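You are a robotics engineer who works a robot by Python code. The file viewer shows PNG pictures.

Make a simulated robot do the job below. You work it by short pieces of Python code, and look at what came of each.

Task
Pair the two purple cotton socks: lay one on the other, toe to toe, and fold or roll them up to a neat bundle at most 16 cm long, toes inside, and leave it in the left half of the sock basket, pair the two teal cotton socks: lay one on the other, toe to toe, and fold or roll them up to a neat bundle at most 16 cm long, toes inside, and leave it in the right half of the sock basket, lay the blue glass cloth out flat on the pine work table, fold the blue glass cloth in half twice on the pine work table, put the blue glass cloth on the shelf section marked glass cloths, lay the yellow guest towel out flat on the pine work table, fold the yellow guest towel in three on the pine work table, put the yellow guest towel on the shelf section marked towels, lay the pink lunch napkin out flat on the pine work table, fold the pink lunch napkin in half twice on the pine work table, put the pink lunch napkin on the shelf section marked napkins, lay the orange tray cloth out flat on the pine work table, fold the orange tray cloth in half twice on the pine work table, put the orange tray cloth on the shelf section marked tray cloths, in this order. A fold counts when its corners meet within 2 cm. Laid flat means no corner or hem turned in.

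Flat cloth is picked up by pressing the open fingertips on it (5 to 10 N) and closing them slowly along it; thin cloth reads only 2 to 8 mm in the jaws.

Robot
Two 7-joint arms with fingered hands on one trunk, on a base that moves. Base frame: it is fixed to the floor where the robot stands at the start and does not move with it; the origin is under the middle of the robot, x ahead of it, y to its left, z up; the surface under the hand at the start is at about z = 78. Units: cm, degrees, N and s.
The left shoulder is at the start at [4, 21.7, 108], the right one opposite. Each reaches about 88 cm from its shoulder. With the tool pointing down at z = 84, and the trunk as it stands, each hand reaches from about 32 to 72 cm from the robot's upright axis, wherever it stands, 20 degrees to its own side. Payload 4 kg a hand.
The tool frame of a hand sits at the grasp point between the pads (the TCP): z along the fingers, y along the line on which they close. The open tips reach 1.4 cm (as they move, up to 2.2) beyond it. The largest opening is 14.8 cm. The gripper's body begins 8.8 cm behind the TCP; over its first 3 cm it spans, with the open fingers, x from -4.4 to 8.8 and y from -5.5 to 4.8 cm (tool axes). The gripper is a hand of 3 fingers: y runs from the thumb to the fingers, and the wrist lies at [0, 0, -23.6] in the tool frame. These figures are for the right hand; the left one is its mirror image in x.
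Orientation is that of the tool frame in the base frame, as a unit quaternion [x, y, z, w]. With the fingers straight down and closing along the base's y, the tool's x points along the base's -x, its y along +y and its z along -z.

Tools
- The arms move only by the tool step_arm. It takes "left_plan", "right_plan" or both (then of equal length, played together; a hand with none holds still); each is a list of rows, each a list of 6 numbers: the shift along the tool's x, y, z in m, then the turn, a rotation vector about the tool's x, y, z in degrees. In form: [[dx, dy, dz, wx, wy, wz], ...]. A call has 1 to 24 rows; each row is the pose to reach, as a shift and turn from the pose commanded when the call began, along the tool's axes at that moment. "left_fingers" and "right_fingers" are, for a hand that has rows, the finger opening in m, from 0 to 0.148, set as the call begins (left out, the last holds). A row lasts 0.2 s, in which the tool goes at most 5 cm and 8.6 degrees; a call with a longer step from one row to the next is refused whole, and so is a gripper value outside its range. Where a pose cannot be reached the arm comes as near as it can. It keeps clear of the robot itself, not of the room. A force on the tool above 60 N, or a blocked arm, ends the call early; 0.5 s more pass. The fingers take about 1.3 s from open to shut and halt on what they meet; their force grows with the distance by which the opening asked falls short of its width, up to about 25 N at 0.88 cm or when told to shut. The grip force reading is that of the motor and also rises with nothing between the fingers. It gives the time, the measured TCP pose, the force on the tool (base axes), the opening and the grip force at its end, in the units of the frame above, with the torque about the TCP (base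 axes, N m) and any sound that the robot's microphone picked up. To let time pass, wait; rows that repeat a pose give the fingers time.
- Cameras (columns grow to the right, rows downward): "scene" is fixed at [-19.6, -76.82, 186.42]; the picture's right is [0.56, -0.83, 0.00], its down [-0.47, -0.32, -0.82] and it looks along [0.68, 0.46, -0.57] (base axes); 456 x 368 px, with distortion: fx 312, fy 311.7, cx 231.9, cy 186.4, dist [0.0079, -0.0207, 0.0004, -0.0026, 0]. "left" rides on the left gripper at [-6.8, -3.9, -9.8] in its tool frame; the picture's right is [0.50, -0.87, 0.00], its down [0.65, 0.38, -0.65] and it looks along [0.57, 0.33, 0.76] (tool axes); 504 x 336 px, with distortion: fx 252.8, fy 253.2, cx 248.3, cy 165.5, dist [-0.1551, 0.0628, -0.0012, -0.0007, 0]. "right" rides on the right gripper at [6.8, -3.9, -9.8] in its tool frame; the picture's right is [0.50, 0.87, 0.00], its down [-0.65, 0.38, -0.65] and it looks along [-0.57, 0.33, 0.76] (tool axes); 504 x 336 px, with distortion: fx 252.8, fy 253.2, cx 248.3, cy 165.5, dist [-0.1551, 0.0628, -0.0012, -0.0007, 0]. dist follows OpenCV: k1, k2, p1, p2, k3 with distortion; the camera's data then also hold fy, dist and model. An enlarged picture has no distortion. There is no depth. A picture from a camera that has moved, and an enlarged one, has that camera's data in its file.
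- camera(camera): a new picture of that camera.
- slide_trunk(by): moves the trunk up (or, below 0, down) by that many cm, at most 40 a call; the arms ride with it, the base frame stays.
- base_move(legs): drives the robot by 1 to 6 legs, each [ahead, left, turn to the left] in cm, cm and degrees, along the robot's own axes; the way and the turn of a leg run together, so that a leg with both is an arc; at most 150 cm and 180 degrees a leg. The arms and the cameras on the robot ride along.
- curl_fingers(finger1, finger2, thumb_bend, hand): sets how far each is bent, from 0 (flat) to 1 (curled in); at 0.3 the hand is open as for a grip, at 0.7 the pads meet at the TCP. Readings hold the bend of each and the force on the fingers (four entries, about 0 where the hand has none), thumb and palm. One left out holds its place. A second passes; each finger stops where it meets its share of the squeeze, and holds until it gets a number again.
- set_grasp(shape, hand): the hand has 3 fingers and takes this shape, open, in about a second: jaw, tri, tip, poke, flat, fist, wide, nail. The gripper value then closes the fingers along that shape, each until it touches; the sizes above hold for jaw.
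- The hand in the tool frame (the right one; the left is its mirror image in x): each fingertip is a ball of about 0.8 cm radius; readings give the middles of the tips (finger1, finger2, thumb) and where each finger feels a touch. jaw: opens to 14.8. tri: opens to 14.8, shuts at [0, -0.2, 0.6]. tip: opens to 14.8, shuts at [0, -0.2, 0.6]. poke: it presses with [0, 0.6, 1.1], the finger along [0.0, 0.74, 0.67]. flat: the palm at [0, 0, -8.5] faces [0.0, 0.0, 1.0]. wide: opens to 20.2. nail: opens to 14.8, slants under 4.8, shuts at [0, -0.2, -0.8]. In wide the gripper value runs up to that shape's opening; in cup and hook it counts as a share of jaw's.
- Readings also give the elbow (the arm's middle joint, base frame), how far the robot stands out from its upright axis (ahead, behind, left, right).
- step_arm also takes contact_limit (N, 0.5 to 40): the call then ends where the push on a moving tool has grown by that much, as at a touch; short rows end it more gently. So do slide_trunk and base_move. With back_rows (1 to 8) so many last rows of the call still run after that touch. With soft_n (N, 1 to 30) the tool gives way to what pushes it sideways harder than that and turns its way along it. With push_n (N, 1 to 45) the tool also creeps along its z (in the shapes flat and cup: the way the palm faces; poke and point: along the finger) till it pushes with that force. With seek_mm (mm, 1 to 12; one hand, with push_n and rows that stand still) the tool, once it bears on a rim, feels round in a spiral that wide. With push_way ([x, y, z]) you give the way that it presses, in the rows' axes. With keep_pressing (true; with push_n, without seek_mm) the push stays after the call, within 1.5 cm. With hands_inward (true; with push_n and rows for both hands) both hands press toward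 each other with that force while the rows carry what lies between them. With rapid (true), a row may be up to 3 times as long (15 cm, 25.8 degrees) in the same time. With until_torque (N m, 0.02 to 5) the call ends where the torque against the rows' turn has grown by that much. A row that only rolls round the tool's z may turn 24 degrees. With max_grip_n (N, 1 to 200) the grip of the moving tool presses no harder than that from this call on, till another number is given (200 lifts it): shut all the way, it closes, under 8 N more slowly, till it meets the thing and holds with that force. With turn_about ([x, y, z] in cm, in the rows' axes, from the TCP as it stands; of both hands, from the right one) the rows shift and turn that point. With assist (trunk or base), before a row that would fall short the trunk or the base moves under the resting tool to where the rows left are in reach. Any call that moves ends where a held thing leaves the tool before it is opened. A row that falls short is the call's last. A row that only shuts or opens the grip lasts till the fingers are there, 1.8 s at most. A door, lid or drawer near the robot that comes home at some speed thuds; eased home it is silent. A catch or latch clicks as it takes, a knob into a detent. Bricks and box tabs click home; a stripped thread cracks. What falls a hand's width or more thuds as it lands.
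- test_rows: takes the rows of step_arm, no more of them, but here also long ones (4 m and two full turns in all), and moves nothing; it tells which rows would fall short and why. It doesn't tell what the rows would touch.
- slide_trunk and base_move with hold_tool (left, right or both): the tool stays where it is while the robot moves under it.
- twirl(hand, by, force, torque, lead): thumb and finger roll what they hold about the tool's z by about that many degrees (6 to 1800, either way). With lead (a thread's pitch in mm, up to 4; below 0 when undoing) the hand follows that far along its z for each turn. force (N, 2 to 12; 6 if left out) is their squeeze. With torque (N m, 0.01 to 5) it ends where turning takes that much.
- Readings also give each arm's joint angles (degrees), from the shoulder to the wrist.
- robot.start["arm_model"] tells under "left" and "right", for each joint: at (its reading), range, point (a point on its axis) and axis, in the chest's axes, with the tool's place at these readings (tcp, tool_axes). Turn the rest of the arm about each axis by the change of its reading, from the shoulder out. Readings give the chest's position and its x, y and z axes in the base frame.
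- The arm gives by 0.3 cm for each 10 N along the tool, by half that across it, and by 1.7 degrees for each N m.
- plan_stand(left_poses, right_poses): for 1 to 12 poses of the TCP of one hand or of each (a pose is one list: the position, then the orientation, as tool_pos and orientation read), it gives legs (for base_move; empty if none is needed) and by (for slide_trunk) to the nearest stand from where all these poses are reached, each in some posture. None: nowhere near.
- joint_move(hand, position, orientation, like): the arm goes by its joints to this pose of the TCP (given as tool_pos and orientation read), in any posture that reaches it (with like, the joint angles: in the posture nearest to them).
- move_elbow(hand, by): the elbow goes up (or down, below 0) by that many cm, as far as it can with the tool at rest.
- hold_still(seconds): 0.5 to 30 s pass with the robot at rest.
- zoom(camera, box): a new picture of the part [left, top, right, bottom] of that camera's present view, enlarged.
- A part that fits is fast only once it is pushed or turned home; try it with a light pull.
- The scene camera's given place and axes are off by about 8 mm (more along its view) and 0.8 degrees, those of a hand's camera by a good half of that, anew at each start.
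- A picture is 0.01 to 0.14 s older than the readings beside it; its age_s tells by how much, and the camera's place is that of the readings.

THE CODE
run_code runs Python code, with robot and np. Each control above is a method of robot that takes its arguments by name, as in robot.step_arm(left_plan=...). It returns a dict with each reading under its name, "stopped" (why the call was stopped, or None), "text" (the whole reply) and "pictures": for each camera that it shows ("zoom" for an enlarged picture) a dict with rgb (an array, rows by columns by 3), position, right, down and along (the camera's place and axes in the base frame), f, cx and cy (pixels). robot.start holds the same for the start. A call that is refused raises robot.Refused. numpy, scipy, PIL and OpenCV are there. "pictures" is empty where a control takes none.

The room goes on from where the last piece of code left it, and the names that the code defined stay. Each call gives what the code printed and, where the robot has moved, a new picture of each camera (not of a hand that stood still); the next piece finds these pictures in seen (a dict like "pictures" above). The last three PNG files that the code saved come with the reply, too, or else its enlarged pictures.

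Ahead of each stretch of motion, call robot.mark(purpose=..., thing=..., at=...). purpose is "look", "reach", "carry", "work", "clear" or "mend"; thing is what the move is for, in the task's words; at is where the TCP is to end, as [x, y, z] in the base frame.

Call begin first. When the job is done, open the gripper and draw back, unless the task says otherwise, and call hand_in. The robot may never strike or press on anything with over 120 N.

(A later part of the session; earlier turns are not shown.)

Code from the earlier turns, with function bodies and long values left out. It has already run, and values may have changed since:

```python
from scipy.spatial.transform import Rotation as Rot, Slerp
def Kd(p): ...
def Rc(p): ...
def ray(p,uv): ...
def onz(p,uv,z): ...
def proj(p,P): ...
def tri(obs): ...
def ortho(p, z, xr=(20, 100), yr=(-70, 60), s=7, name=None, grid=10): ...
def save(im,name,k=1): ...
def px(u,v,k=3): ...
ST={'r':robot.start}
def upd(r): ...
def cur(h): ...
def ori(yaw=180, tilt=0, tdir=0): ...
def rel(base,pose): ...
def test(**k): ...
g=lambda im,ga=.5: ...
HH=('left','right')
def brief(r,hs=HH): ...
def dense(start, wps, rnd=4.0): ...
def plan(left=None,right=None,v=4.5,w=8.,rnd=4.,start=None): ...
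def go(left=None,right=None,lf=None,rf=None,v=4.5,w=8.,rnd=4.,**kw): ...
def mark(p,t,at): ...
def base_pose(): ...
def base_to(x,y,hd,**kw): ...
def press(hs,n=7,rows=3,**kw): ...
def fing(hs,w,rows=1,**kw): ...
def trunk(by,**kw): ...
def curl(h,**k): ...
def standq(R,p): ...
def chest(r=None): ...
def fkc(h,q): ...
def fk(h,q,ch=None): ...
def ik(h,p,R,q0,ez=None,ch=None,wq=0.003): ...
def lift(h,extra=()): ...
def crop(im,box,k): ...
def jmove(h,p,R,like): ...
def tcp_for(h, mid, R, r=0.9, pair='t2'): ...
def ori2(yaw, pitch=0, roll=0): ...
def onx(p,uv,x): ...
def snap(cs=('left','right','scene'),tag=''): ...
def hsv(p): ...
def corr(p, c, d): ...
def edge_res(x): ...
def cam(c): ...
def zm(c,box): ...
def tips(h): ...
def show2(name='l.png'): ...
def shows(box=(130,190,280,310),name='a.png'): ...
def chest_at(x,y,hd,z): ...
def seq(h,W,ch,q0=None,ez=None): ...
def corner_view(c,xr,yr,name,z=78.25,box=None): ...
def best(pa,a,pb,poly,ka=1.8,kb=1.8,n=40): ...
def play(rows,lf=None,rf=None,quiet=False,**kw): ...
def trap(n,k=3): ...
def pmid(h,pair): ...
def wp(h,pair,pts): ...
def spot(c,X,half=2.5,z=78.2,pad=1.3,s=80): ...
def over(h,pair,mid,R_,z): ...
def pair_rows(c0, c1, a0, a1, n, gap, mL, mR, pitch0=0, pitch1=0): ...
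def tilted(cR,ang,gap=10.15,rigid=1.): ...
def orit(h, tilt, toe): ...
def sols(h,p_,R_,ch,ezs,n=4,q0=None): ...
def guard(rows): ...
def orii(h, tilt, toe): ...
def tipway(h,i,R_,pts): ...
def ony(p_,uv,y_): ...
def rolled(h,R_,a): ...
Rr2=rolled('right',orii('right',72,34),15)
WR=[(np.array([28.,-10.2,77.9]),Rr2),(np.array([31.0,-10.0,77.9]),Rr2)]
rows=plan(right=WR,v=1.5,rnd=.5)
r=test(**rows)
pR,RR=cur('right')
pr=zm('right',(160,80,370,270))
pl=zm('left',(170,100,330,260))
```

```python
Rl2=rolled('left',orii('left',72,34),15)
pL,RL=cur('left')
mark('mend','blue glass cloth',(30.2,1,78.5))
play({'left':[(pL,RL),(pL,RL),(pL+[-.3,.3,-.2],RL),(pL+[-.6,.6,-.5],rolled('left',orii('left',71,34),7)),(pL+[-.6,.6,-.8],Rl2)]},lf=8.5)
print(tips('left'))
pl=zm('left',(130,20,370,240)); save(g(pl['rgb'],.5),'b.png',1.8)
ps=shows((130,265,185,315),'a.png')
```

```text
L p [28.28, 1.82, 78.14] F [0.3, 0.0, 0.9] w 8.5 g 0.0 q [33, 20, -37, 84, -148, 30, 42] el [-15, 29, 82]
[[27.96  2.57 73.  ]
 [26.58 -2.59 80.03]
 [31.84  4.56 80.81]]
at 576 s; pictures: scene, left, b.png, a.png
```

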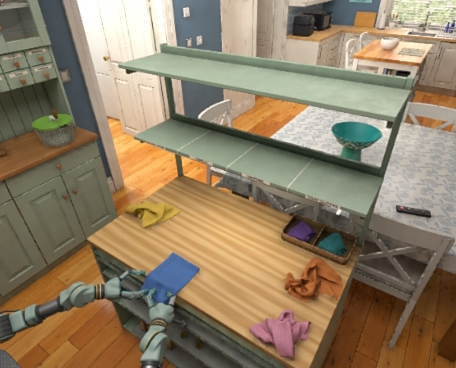

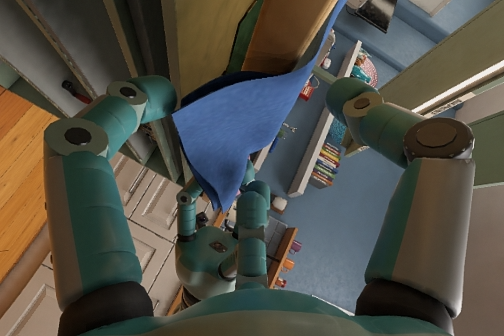

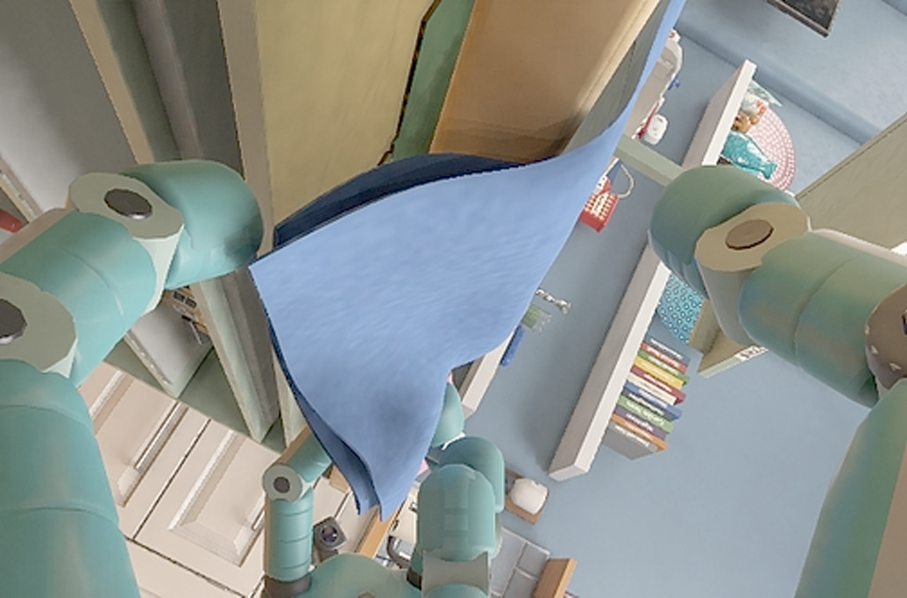

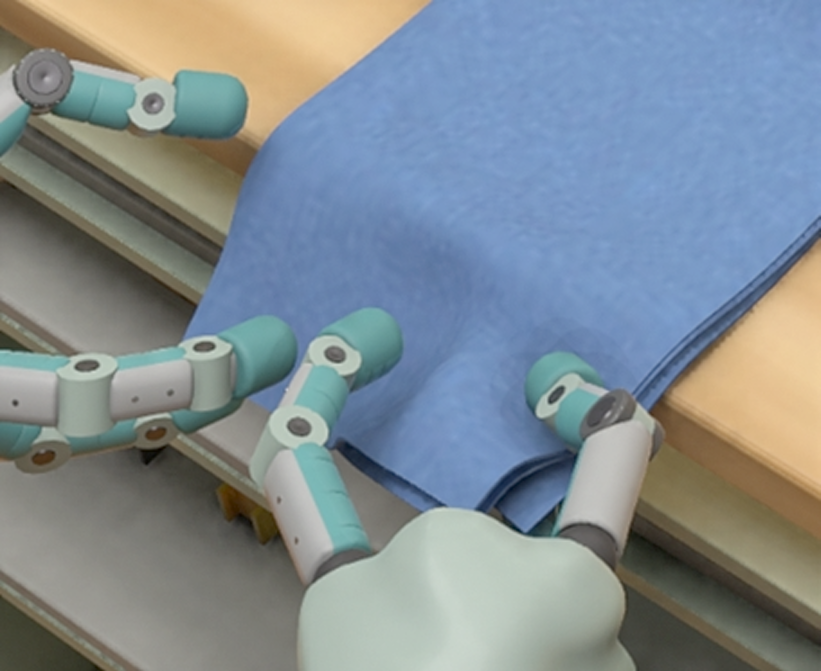

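```python
print([ony(pl,px(250,265,1.8),y_).round(2) for y_ in (3,3.6)],[ony(pl,px(275,228,1.8),y_).round(2) for y_ in (2.6,3.2)])
WL=[(np.array([28.4,1.7,77.1]),Rl2),(np.array([31.0,1.5,77.3]),Rl2),(np.array([31.6,1.45,78.5]),Rl2)]
rows=plan(left=WL,v=1.5,rnd=.6); r=test(**rows)
if 'every row is in reach' in r['text']:
    mark('reach','blue glass cloth',(30,1.4,78.5))
    play(rows)
    curl('left',finger1=.61,thumb_bend=.61)
    print(tips('left'))
    pl=zm('left',(130,60,370,280)); save(g(pl['rgb'],.5),'b.png',1.8)
    ps=shows((130,265,185,315),'a.png')
```

```text
[array([27.64,  3.  , 73.97]), array([27.43,  3.6 , 74.15])] [array([28.68,  2.6 , 73.85]), array([28.42,  3.2 , 74.03])]
every row is in reach
left fingertips at the last pose, as now bent (base frame): [[31.3, 2.2, 73.4], [29.9, -3.0, 80.3], [35.2, 4.0, 81.0]]
L p [31.56, 1.6, 78.44] F [0.1, -0.9, 0.2] w 8.51 g 0.0 q [40, 19, -41, 75, -138, 25, 38] el [-12, 28, 84]
left bend [0.61, 0.47, 0.61] tips [[-2.25, 1.33, 0.75], [4.36, 2.55, 0.63], [0.04, -2.51, 0.68]] w 2.82 g 0.1 ff [0.1, 0.0, 0.0, 0.0, 0.0, 0.1] F [0.0, 0.3, -0.3] None
[[31.73  1.7  75.74]
 [29.84 -2.8  80.36]
 [33.6   2.65 79.69]]
at 579 s; pictures: scene, left, b.png, a.png
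```

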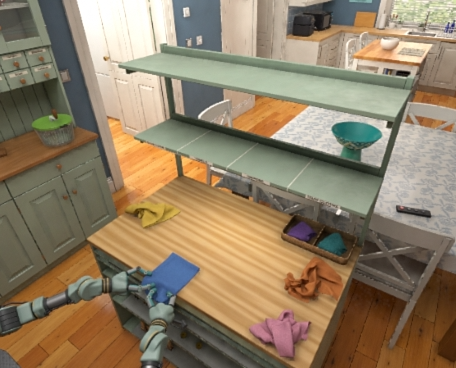

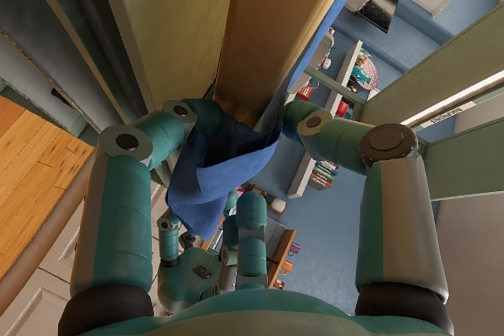

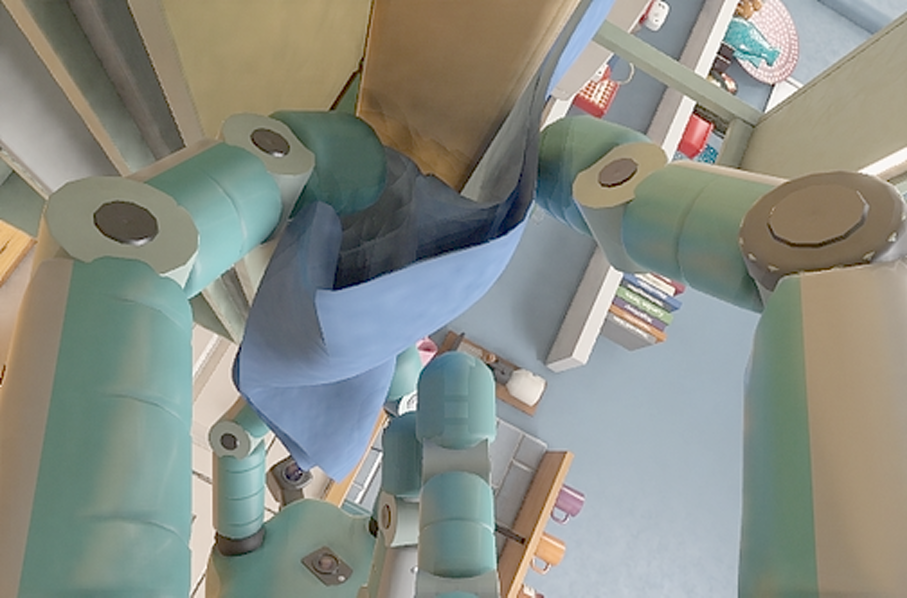

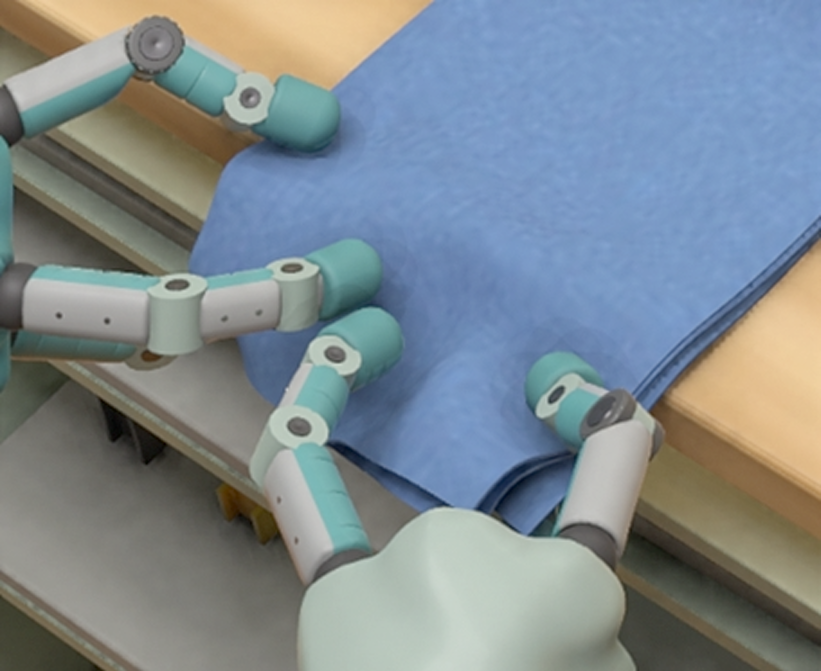

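```python
mark('mend','blue glass cloth',(28.6,1.6,75))
pL,RL=cur('left')
play({'left':[(pL+[-.8,0,.4],Rl2),(pL+[-2,0,.3],Rl2),(pL+[-3,0,-.3],Rl2),(pL+[-3.3,.2,-1.2],Rl2),(pL+[-3.3,.3,-2.2],Rl2),(pL+[-3.3,.3,-2.6],Rl2),(pL+[-3.3,.3,-2.6],Rl2)]},lf=11.5)
print(tips('left'))
pl=zm('left',(60,20,420,280)); save(g(pl['rgb'],.5),'b.png',1.8)
ps=shows((130,265,185,315),'a.png')
```

```text
L p [28.32, 1.57, 75.88] F [1.0, -0.2, -0.8] w 11.37 g 0.0 q [33, 19, -39, 81, -145, 25, 42] el [-15, 28, 81]
[[27.71  2.55 69.41]
 [25.92 -4.03 78.37]
 [32.66  5.01 79.28]]
at 580 s; pictures: scene, left, b.png, a.png
```

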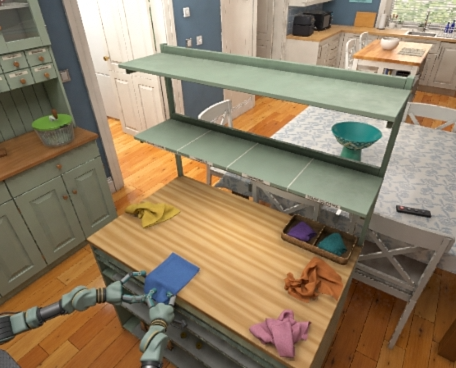

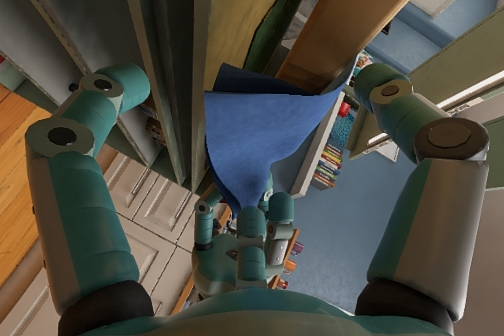

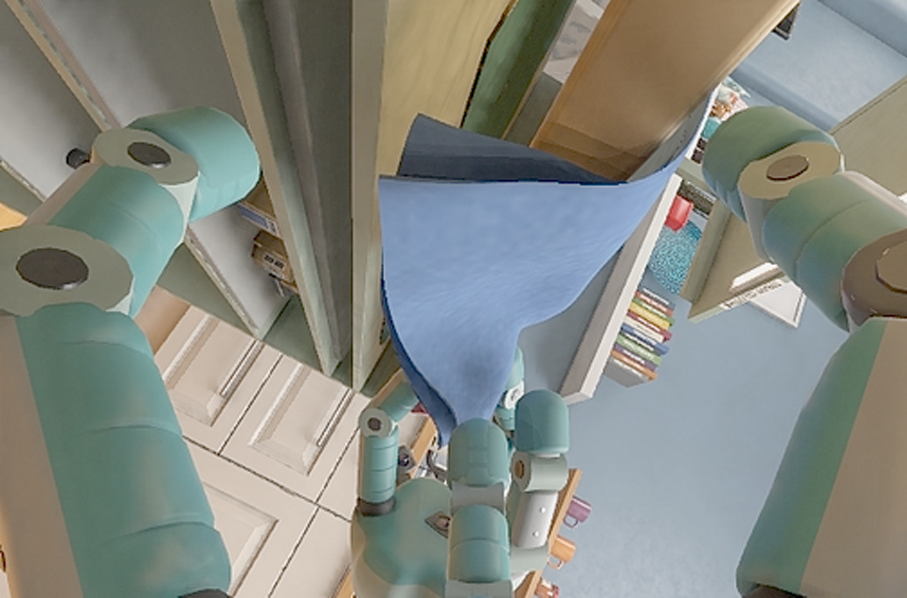

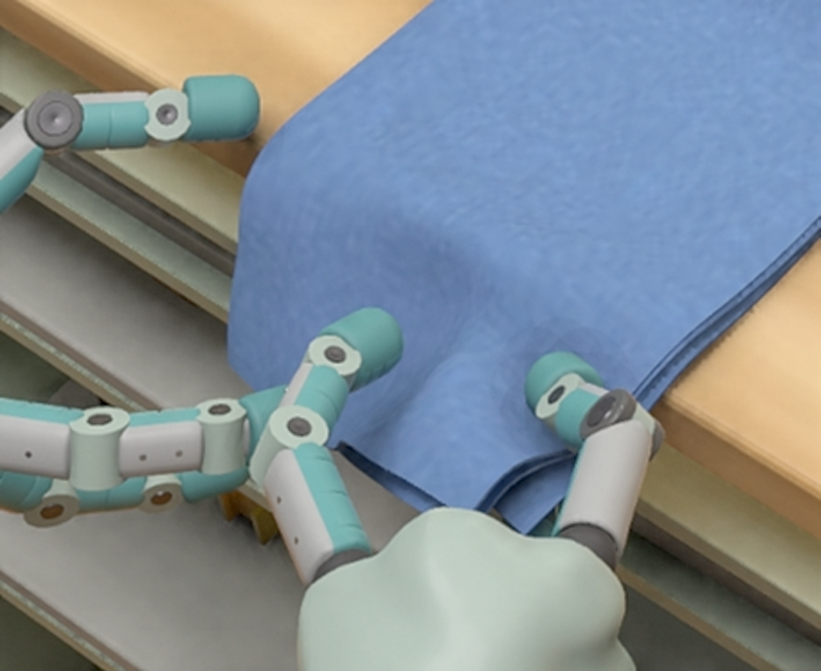

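```python
print('top tube',tri([(pl,px(380,177,1.8)),(ps,px(230,365,1.8))]),[ony(pl,px(420,115,1.8),y_).round(2) for y_ in (2.4,3.0)])
mark('reach','blue glass cloth',(30,1.4,78.5))
WA=[(np.array([30.3,2.4,76.7]),Rl2),(np.array([33.2,2.0,76.9]),Rl2)]
rows=plan(left=WA,v=1.8,rnd=.6); r=test(**rows)
if 'every row is in reach' in r['text']:
    play(rows)
    print(tips('left'))
    pl=zm('left',(60,20,420,300)); save(g(pl['rgb'],.5),'b.png',1.8)
    ps=shows((130,265,185,315),'a.png')
```

```text
top tube (array([28.99,  3.11, 72.64]), [0.2358590390164508, 0.2358590390164701]) [array([31.63,  2.4 , 72.57]), array([31.2 ,  3.  , 72.72])]
every row is in reach
left fingertips at the last pose, as now bent (base frame): [[32.6, 3.2, 70.4], [30.9, -3.4, 79.3], [37.6, 5.6, 80.2]]
L p [33.17, 2.15, 76.79] F [-4.1, -0.5, 0.9] w 11.37 g 0.0 q [43, 19, -47, 68, -128, 19, 35] el [-11, 28, 85]
[[32.27  3.12 70.3 ]
 [30.81 -3.45 79.31]
 [37.52  5.62 80.15]]
at 582 s; pictures: scene, left, b.png, a.png
```

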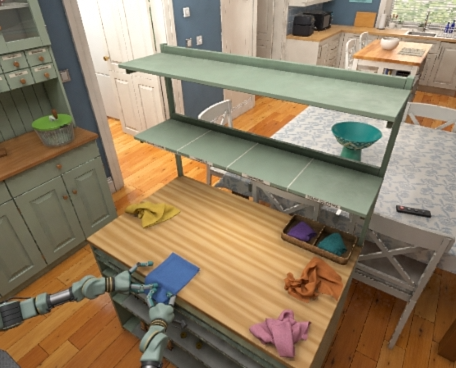

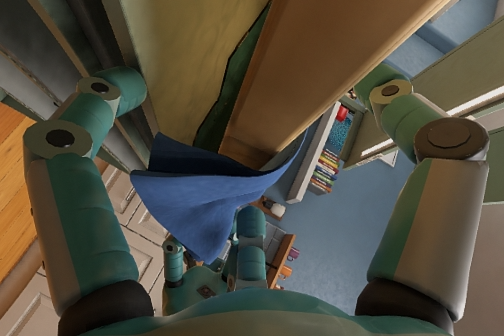

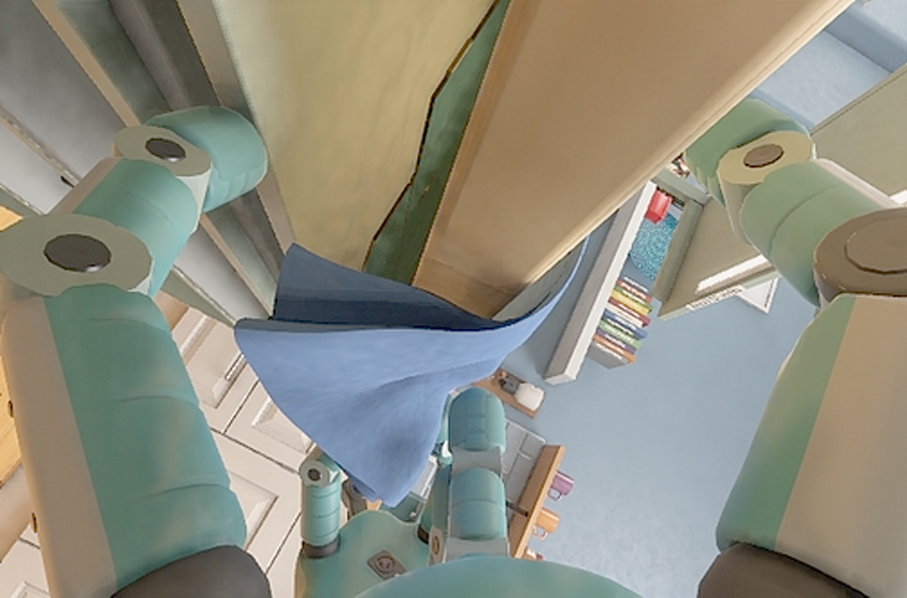

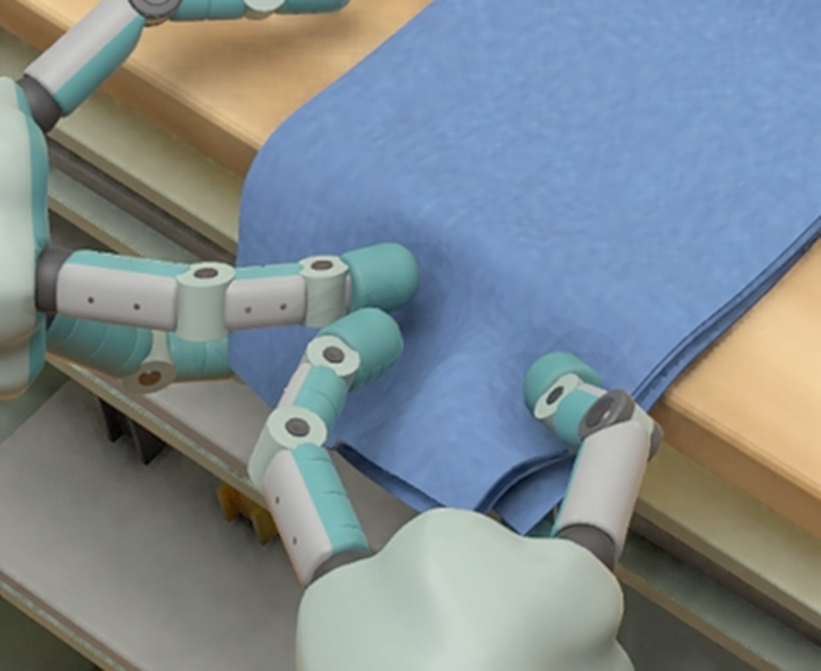

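```python
tL=np.array([-np.sin(np.radians(60))*6.65,3.3,.6]); tL=np.array(ST['r']['left_fingertips'])[0]; print(tL)
pth=[(32.0,2.3,71.4),(31.2,1.8,72.3),(30.1,1.7,73.3),(29.05,1.6,75.1),(28.7,1.5,77.2),(29.5,1.5,77.4),(30.6,1.5,77.3)]
WL=[(np.array(p_)-Rl2.apply(tL),Rl2) for p_ in pth]
rows=plan(left=WL,v=1.3,rnd=.3); r=test(**rows)
if 'every row is in reach' in r['text']:
    mark('reach','blue glass cloth',WL[-1][0])
    play(rows)
    print(tips('left'))
    pl=zm('left',(20,20,300,220)); save(g(pl['rgb'],.5),'b.png',1.8)
    ps=shows((130,265,185,315),'a.png')
```

```text
[-5.6   3.5   0.44]
every row is in reach
left fingertips at the last pose, as now bent (base frame): [[30.7, 1.5, 77.3], [29.1, -5.1, 86.2], [35.8, 3.9, 87.3]]
L p [31.33, 0.51, 83.84] F [-0.6, 0.2, 0.4] w 11.66 g 0.0 q [41, 18, -38, 83, -150, 36, 45] el [-11, 28, 84]
[[30.85  1.49 77.32]
 [28.93 -5.11 86.29]
 [35.68  4.09 87.4 ]]
at 584 s; pictures: scene, left, b.png, a.png
```

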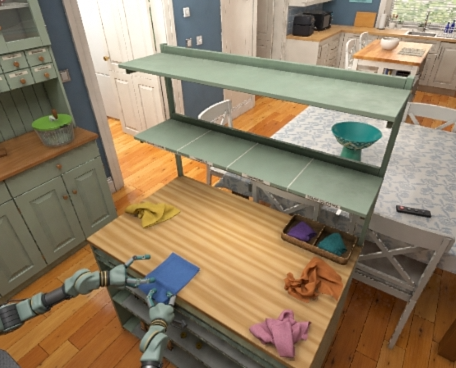

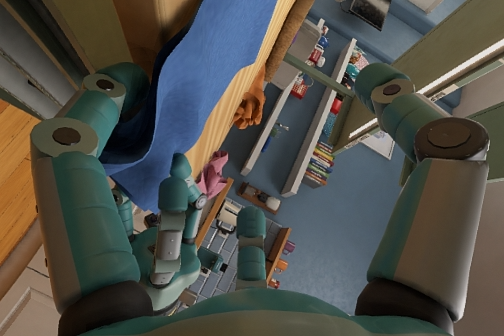

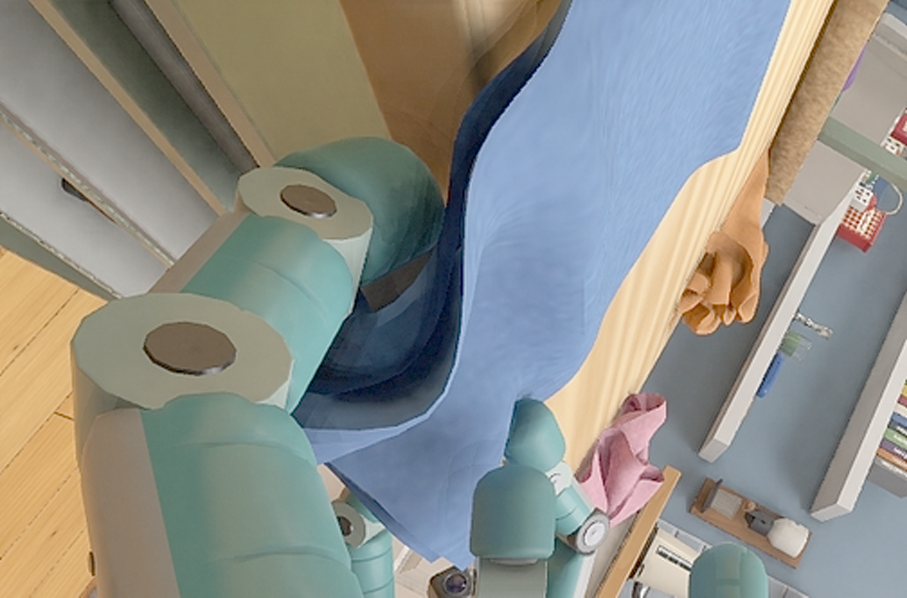

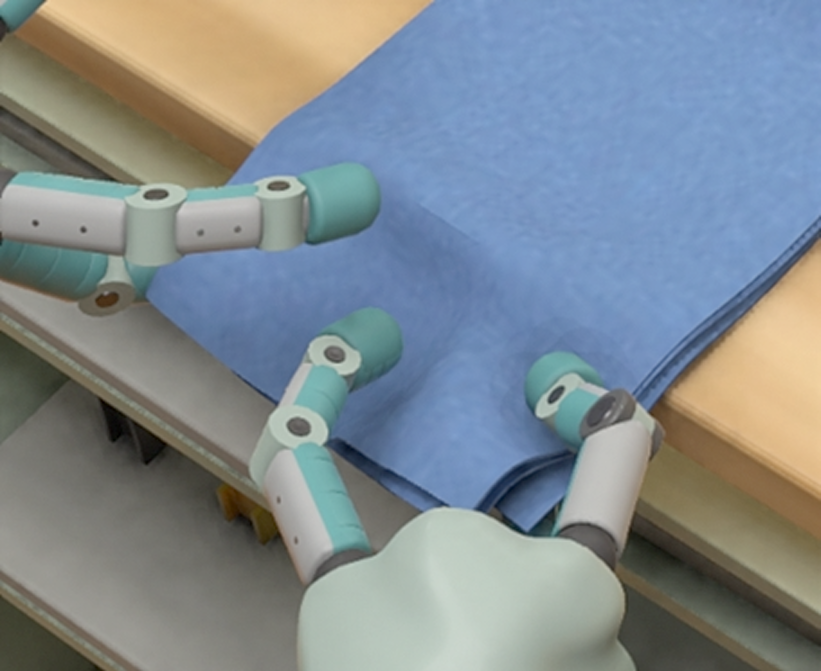

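```python
pL,RL=cur('left'); e_=np.array([30.3,1.2,79.3])
mark('work','blue glass cloth',e_)
play({'left':[(pL+(e_-pL)*s_,Rl2) for s_ in (.35,.7,.95,1)]},lf=4.3)
print(tips('left'))
curl('left',finger1=.745,thumb_bend=.745,finger2=.47)
print(tips('left'))
pl=zm('left',(130,60,370,280)); save(g(pl['rgb'],.5),'b.png',1.8)
ps=shows((130,265,185,315),'a.png')
```

```text
L p [30.25, 1.21, 79.12] F [-0.4, -0.4, 1.2] w 5.0 g 0.0 q [38, 19, -39, 80, -145, 29, 41] el [-13, 28, 83]
[[30.21  1.5  76.1 ]
 [29.36 -1.46 80.19]
 [32.89  2.88 80.8 ]]
left bend [0.68, 0.47, 0.7] tips [[-0.93, 0.65, 0.51], [4.41, 2.63, 0.63], [0.01, -0.61, 0.44]] w 0.18 g 0.0 ff [0.0, 0.0, 0.1, 0.1, 0.0, 0.0] F [0.4, 0.7, 0.2] None
[[30.41  1.08 77.92]
 [28.48 -3.27 81.04]
 [30.97  1.3  79.38]]
at 587 s; pictures: scene, left, b.png, a.png
```

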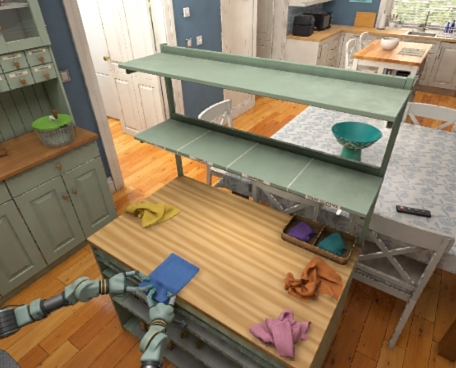

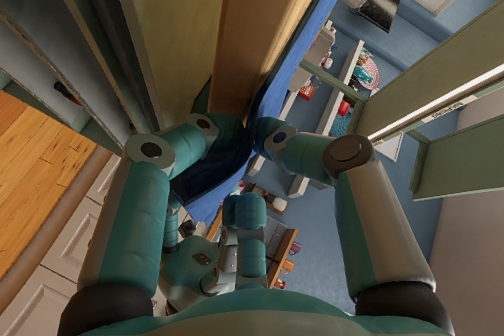

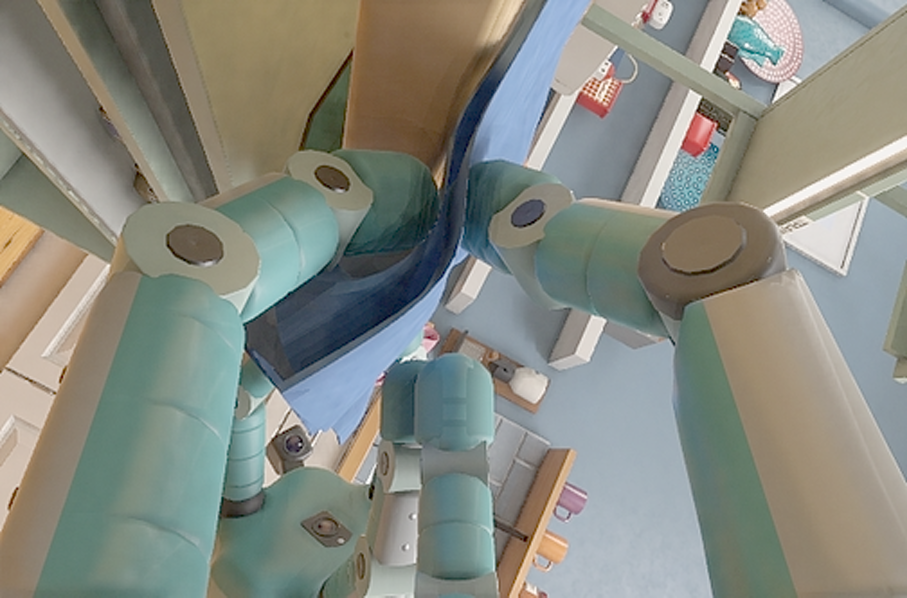

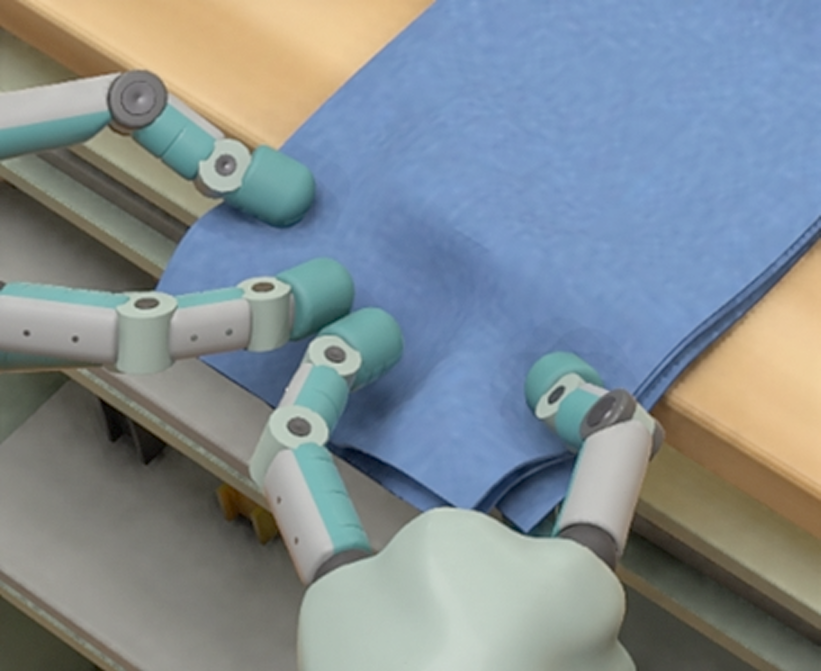

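```python
pL,RL=cur('left'); pR,RR=cur('right'); print(pL,pR,ST['r']['trunk travel left (down, up)'])
WL=[(pL+[0.5,0,2],Rl2),(pL+[5,0,9],Rl2)]; WR=[(pR+[0.5,0,2.3],Rr2),(pR+[5.1,0,9.6],Rr2)]
r=test(left=WL,right=WR)
if 'every row is in reach' in r['text']:
    mark('carry','blue glass cloth',(92,26.5,136.5))
    go(left=WL,right=WR,v=2.5,rnd=1.5)
    trunk(23.3)
    print(cur('left')[0],cur('right')[0])
    ps=shows((110,190,210,290),'a.png')
    pl=cam('left'); save(g(pl['rgb'],.6),'b.png',2)
```

```text
[30.26  1.2  79.15] [ 29.99 -10.02  78.39] [-26.5, 24.1]
every row is in reach
left fingertips at the last pose, as now bent (base frame): [[35.5, 1.0, 87.0], [33.6, -3.2, 90.2], [36.1, 1.3, 88.5]]
right fingertips at the last pose, as now bent (base frame): [[35.2, -9.8, 86.7], [33.5, -5.6, 89.9], [35.9, -10.2, 88.3]]
L p [35.28, 1.23, 88.14] F [-0.7, 0.4, -0.8] w 0.17 g 0.0 q [50, 18, -40, 77, -143, 37, 42] el [-8, 27, 88]
R p [35.11, -10.07, 88.12] F [-0.2, -0.3, 0.1] w 0.26 g 0.0 q [50, 21, -42, 77, -141, 36, 42] el [-8, -36, 88]
chest [-39.37, -3.73, 132.7] None
[ 35.47   1.17 111.25] [ 35.25 -10.08 111.18]
at 593 s; pictures: scene, right, left, a.png, b.png
```

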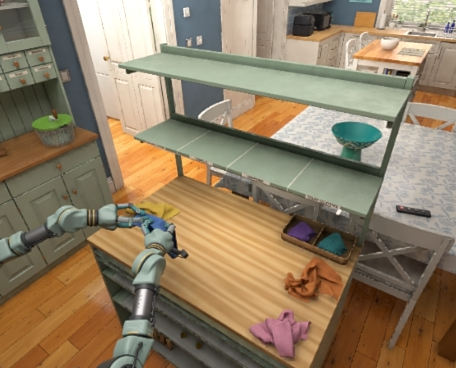

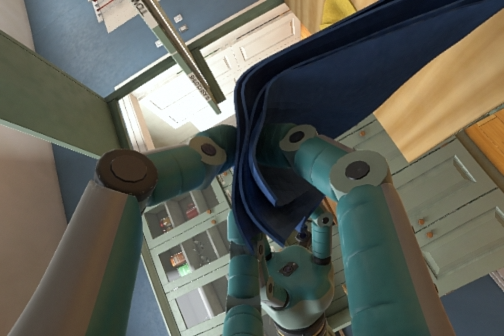

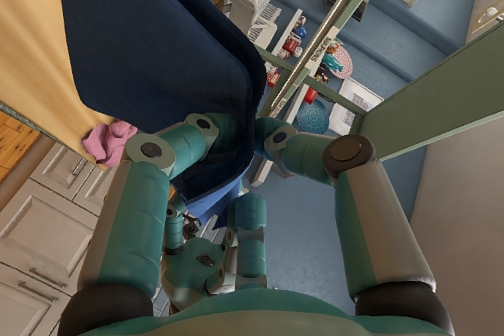

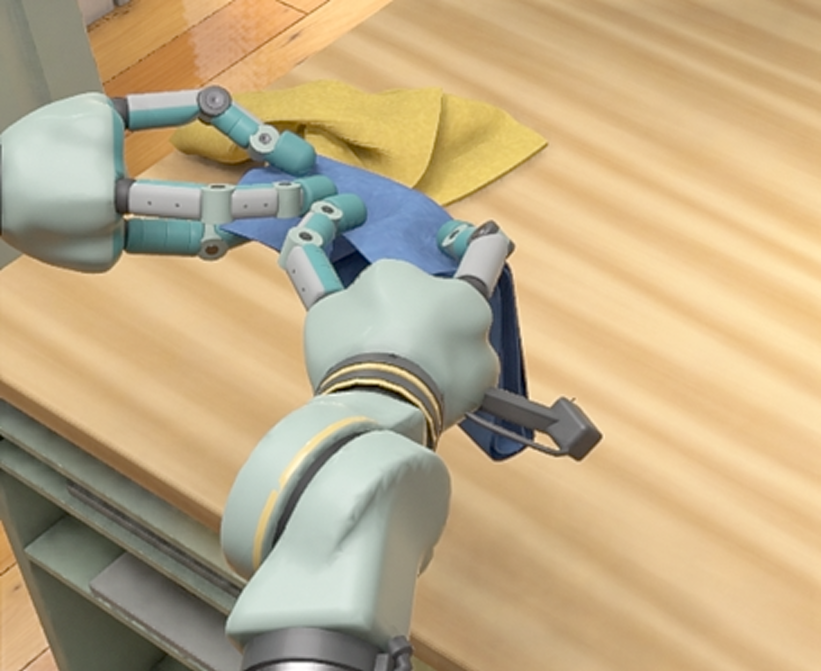

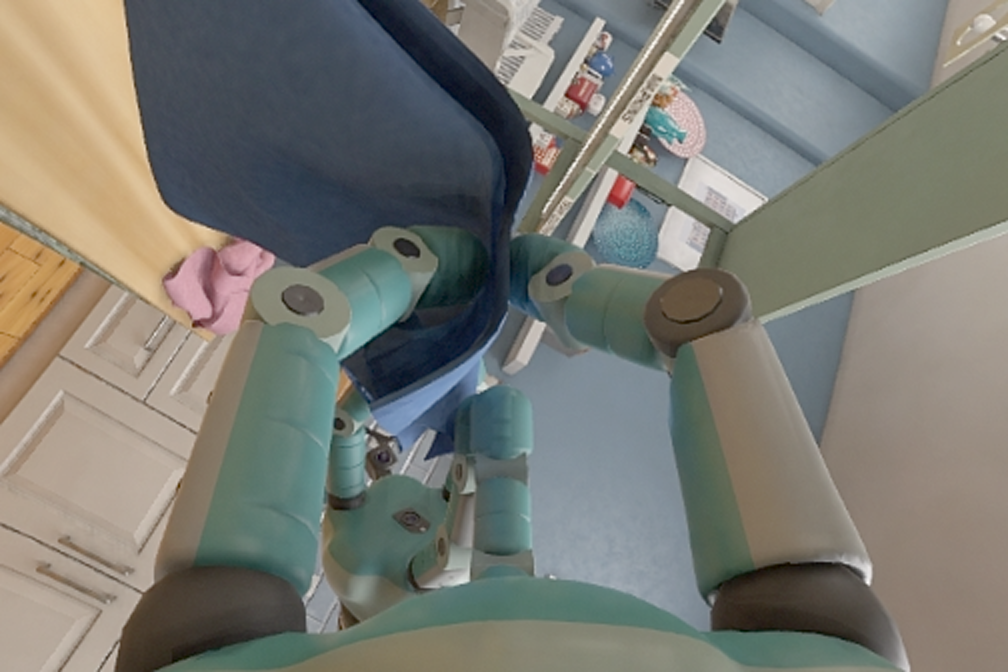

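```python
print('bottom',tri([(ps,px(497,459,1.8)),(pl,px(168,205,2))]))
pc=cam('scene')
# upper shelf: right front corner seen in the scene picture, its front edge seen by the left camera
z=zm('scene',(365,95,425,135)); save(g(z['rgb'],.7),'a.png',1.6)
z2=zm('scene',(110,50,200,150)); save(g(z2['rgb'],.7),'b.png',1.6)
bx,by,_=base_pose(); print(bx,by)
def both(X,Z,tilt,toe,yc,rl=15,dz=0):
    out={}
    for h,s in (('left',1),('right',-1)):
        R_=rolled(h,orii(h,tilt,toe),rl); m=pmid(h,'t1')
        out[h]=(np.array([X,yc+s*5.6,Z+(dz if s>0 else 0)])-R_.apply(m),R_)
    return out
def ways(L): return {h:[w[h] for w in L] for h in HH}
dx=bx-2.5
for toe2,Xm in ((24,92),(20,93)):
    L=[both(79+dx,120,76,34,-4.4),both(81+dx,136.5,84,32,-4.4),both(Xm+dx,136.5,84,toe2,-4.4),both(Xm-2+dx,133,82,toe2+2,-4.4),both(82+dx,124,76,32,-4.4),both(73+dx,119,70,38,-4.4)]
    r=test(**ways(L))
```

```text
bottom (array([ 36.  , -10.94,  95.27]), [0.08933445712385826, 0.08933445712386519])
-40.1 -3.41
every row is in reach
left fingertips at the last pose, as now bent (base frame): [[29.8, 1.2, 118.5], [27.7, -2.9, 121.8], [30.5, 1.4, 119.9]]
right fingertips at the last pose, as now bent (base frame): [[30.0, -9.8, 118.5], [28.1, -5.9, 121.7], [30.7, -10.2, 119.9]]
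every row is in reach
left fingertips at the last pose, as now bent (base frame): [[29.8, 1.2, 118.5], [27.7, -2.9, 121.8], [30.5, 1.4, 119.9]]
right fingertips at the last pose, as now bent (base frame): [[30.0, -9.8, 118.5], [28.1, -5.9, 121.7], [30.7, -10.2, 119.9]]
at 597 s; pictures: scene, a.png, b.png
```

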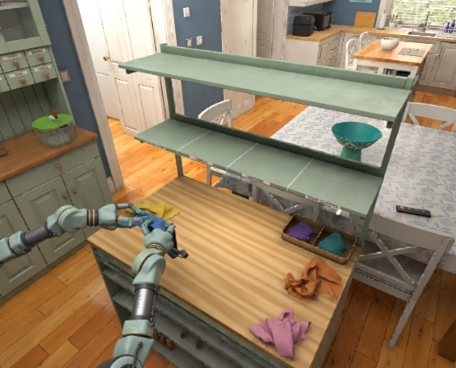

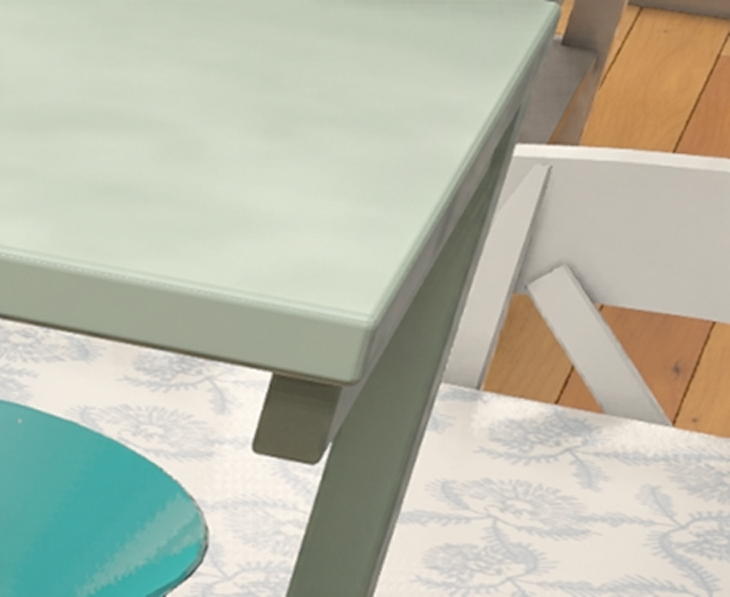

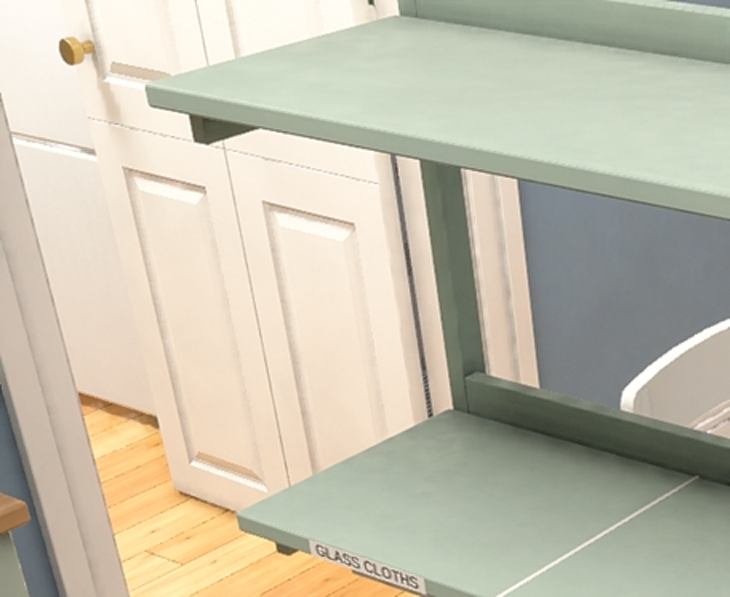

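```python
mark('carry','blue glass cloth',(81,25.6,135))
L=[both(79+dx,120,76,34,-4.4),both(80.5+dx,135.2,84,32,-4.4)]
go(**ways(L),v=3.5)
base_to(2.4,32.0,0)
print(cur('left')[0],cur('right')[0],ST['r']['chest position'])
ps=shows((100,80,240,200),'a.png')
pl=cam('left'); save(g(pl['rgb'],.6),'b.png',2)
pr=cam('right'); save(g(pr['rgb'],.6),'c.png',2)
```

```text
L p [37.02, 1.27, 135.79] F [0.4, 0.4, 0.5] w 0.17 g 0.0 q [70, 18, -38, 81, -151, 50, 46] el [-2, 27, 123]
R p [37.28, -9.96, 135.49] F [-0.4, -0.5, 0.1] w 0.26 g 0.1 q [71, 20, -40, 80, -148, 48, 47] el [-2, -36, 123]
base [2.59, 31.51, -0.4] None
[ 80.09  36.37 135.74] [ 80.38  25.04 135.49] [3.76, 31.89, 132.57]
at 604 s; pictures: scene, right, left, a.png, b.png, c.png
```

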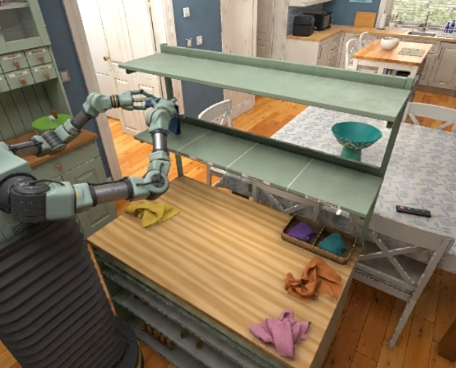

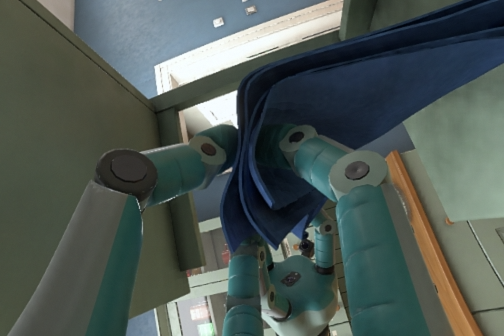

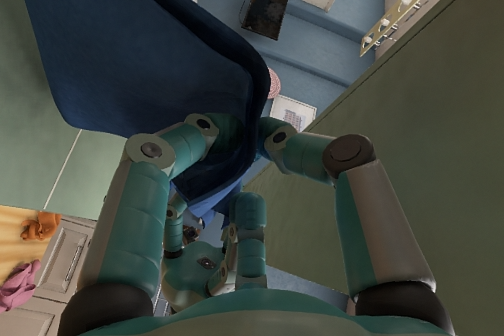

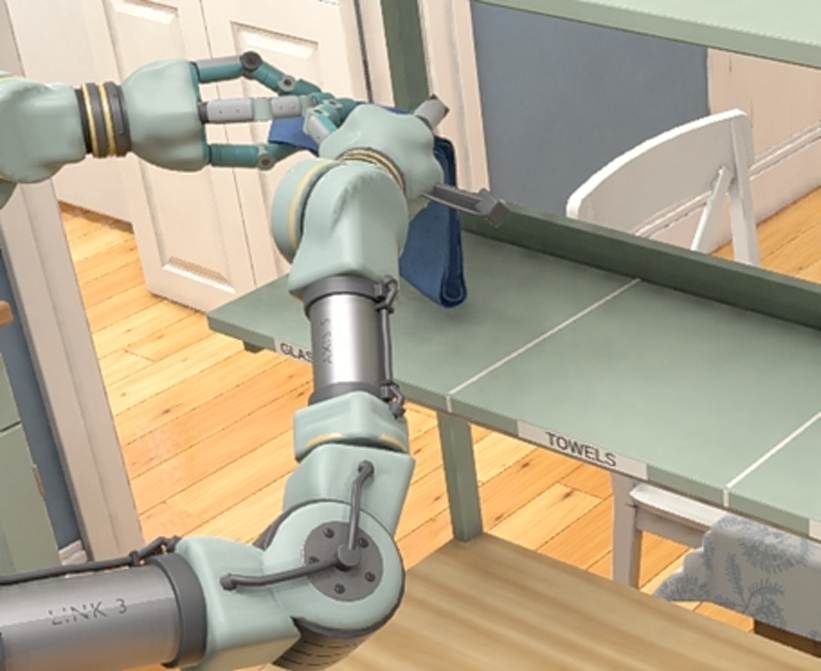

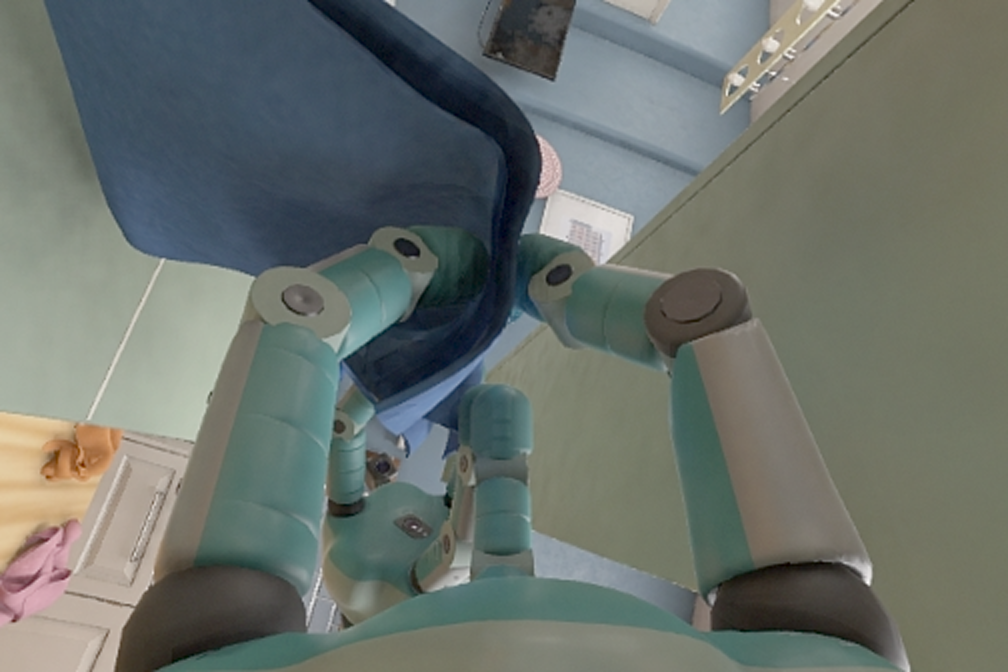

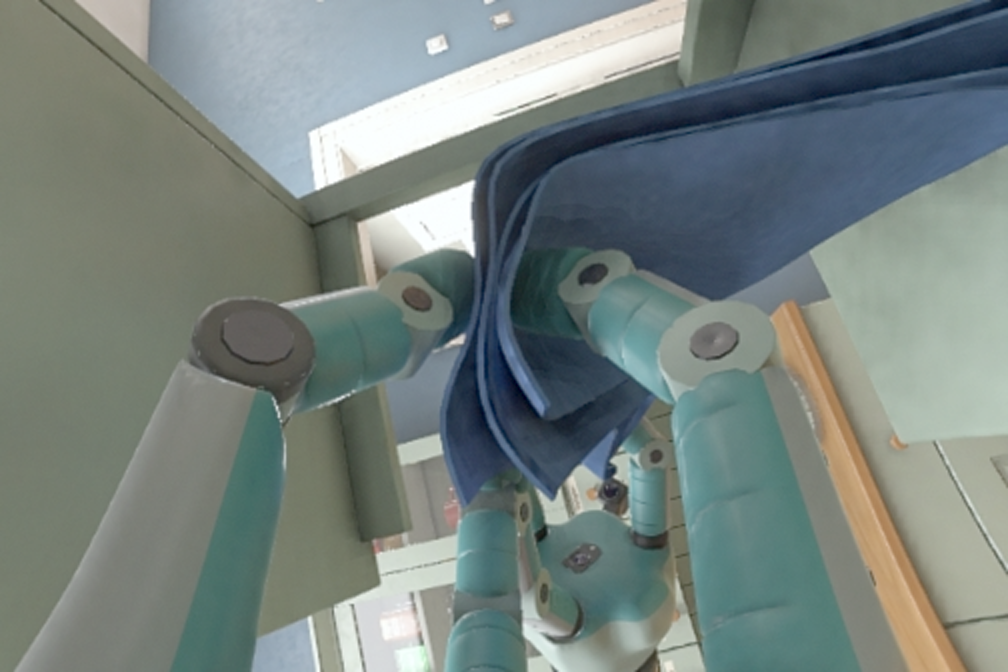

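```python
yc=31.0
for Xm,toe2 in ((94,18),(93.3,20),(92.5,22)):
    L=[both(Xm,135.0,84,toe2,yc),both(Xm-2.2,131.5,83,toe2+2,yc),both(Xm-8,126,80,29,yc),both(Xm-15,121.3,75,35,yc),both(Xm-19.3,119.8,72,38,yc)]
    rows=plan(**ways(L),v=2.2,rnd=1.5)
    r=robot.test_rows(**{h+'_plan':[rel(cur(h),q) for q in ways(L)[h]] for h in HH})
    if 'every row is in reach' in r['text']: break
print(Xm,r['text'][:300])
if 'every row is in reach' in r['text']:
    mark('carry','blue glass cloth',L[-1]['right'][0])
    play(rows)
    print(tips('left'),tips('right'))
    ps=shows((110,100,220,180),'a.png')
    pl=cam('left'); save(g(pl['rgb'],.6),'b.png',2)
    pr=cam('right'); save(g(pr['rgb'],.6),'c.png',2)
```

```text
93.3 every row is in reach
left fingertips at the last pose, as now bent (base frame): [[73.5, 36.2, 119.1], [71.4, 32.1, 122.4], [74.2, 36.4, 120.6]]
right fingertips at the last pose, as now bent (base frame): [[73.5, 25.4, 119.1], [71.5, 29.2, 122.3], [74.2, 24.9, 120.6]]
Traceback (most recent call last):
  File "code199", line 10, in <module>
    play(rows)
    ~~~~^^^^^^
  File "code124", line 13, in play
    guard(rows); return _play0(rows,lf,rf,quiet,**kw)
    ~~~~~^^^^^^
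  File "code176", line 11, in guard
    assert not ((P[:,0]>73-m_)&(P[:,2]<117+m_)&(P[:,2]>113-m_)).any(), (nm+' in the shelf',h,p_)
           ^^^^^^^^^^^^^^^^^^^^^^^^^^^^^^^^^^^^^^^^^^^^^^^^^^^^^^^^^^
AssertionError: ('body in the shelf', 'right', array([ 80.36,  25.38, 123.4 ]))
at 604 s; pictures: scene
```

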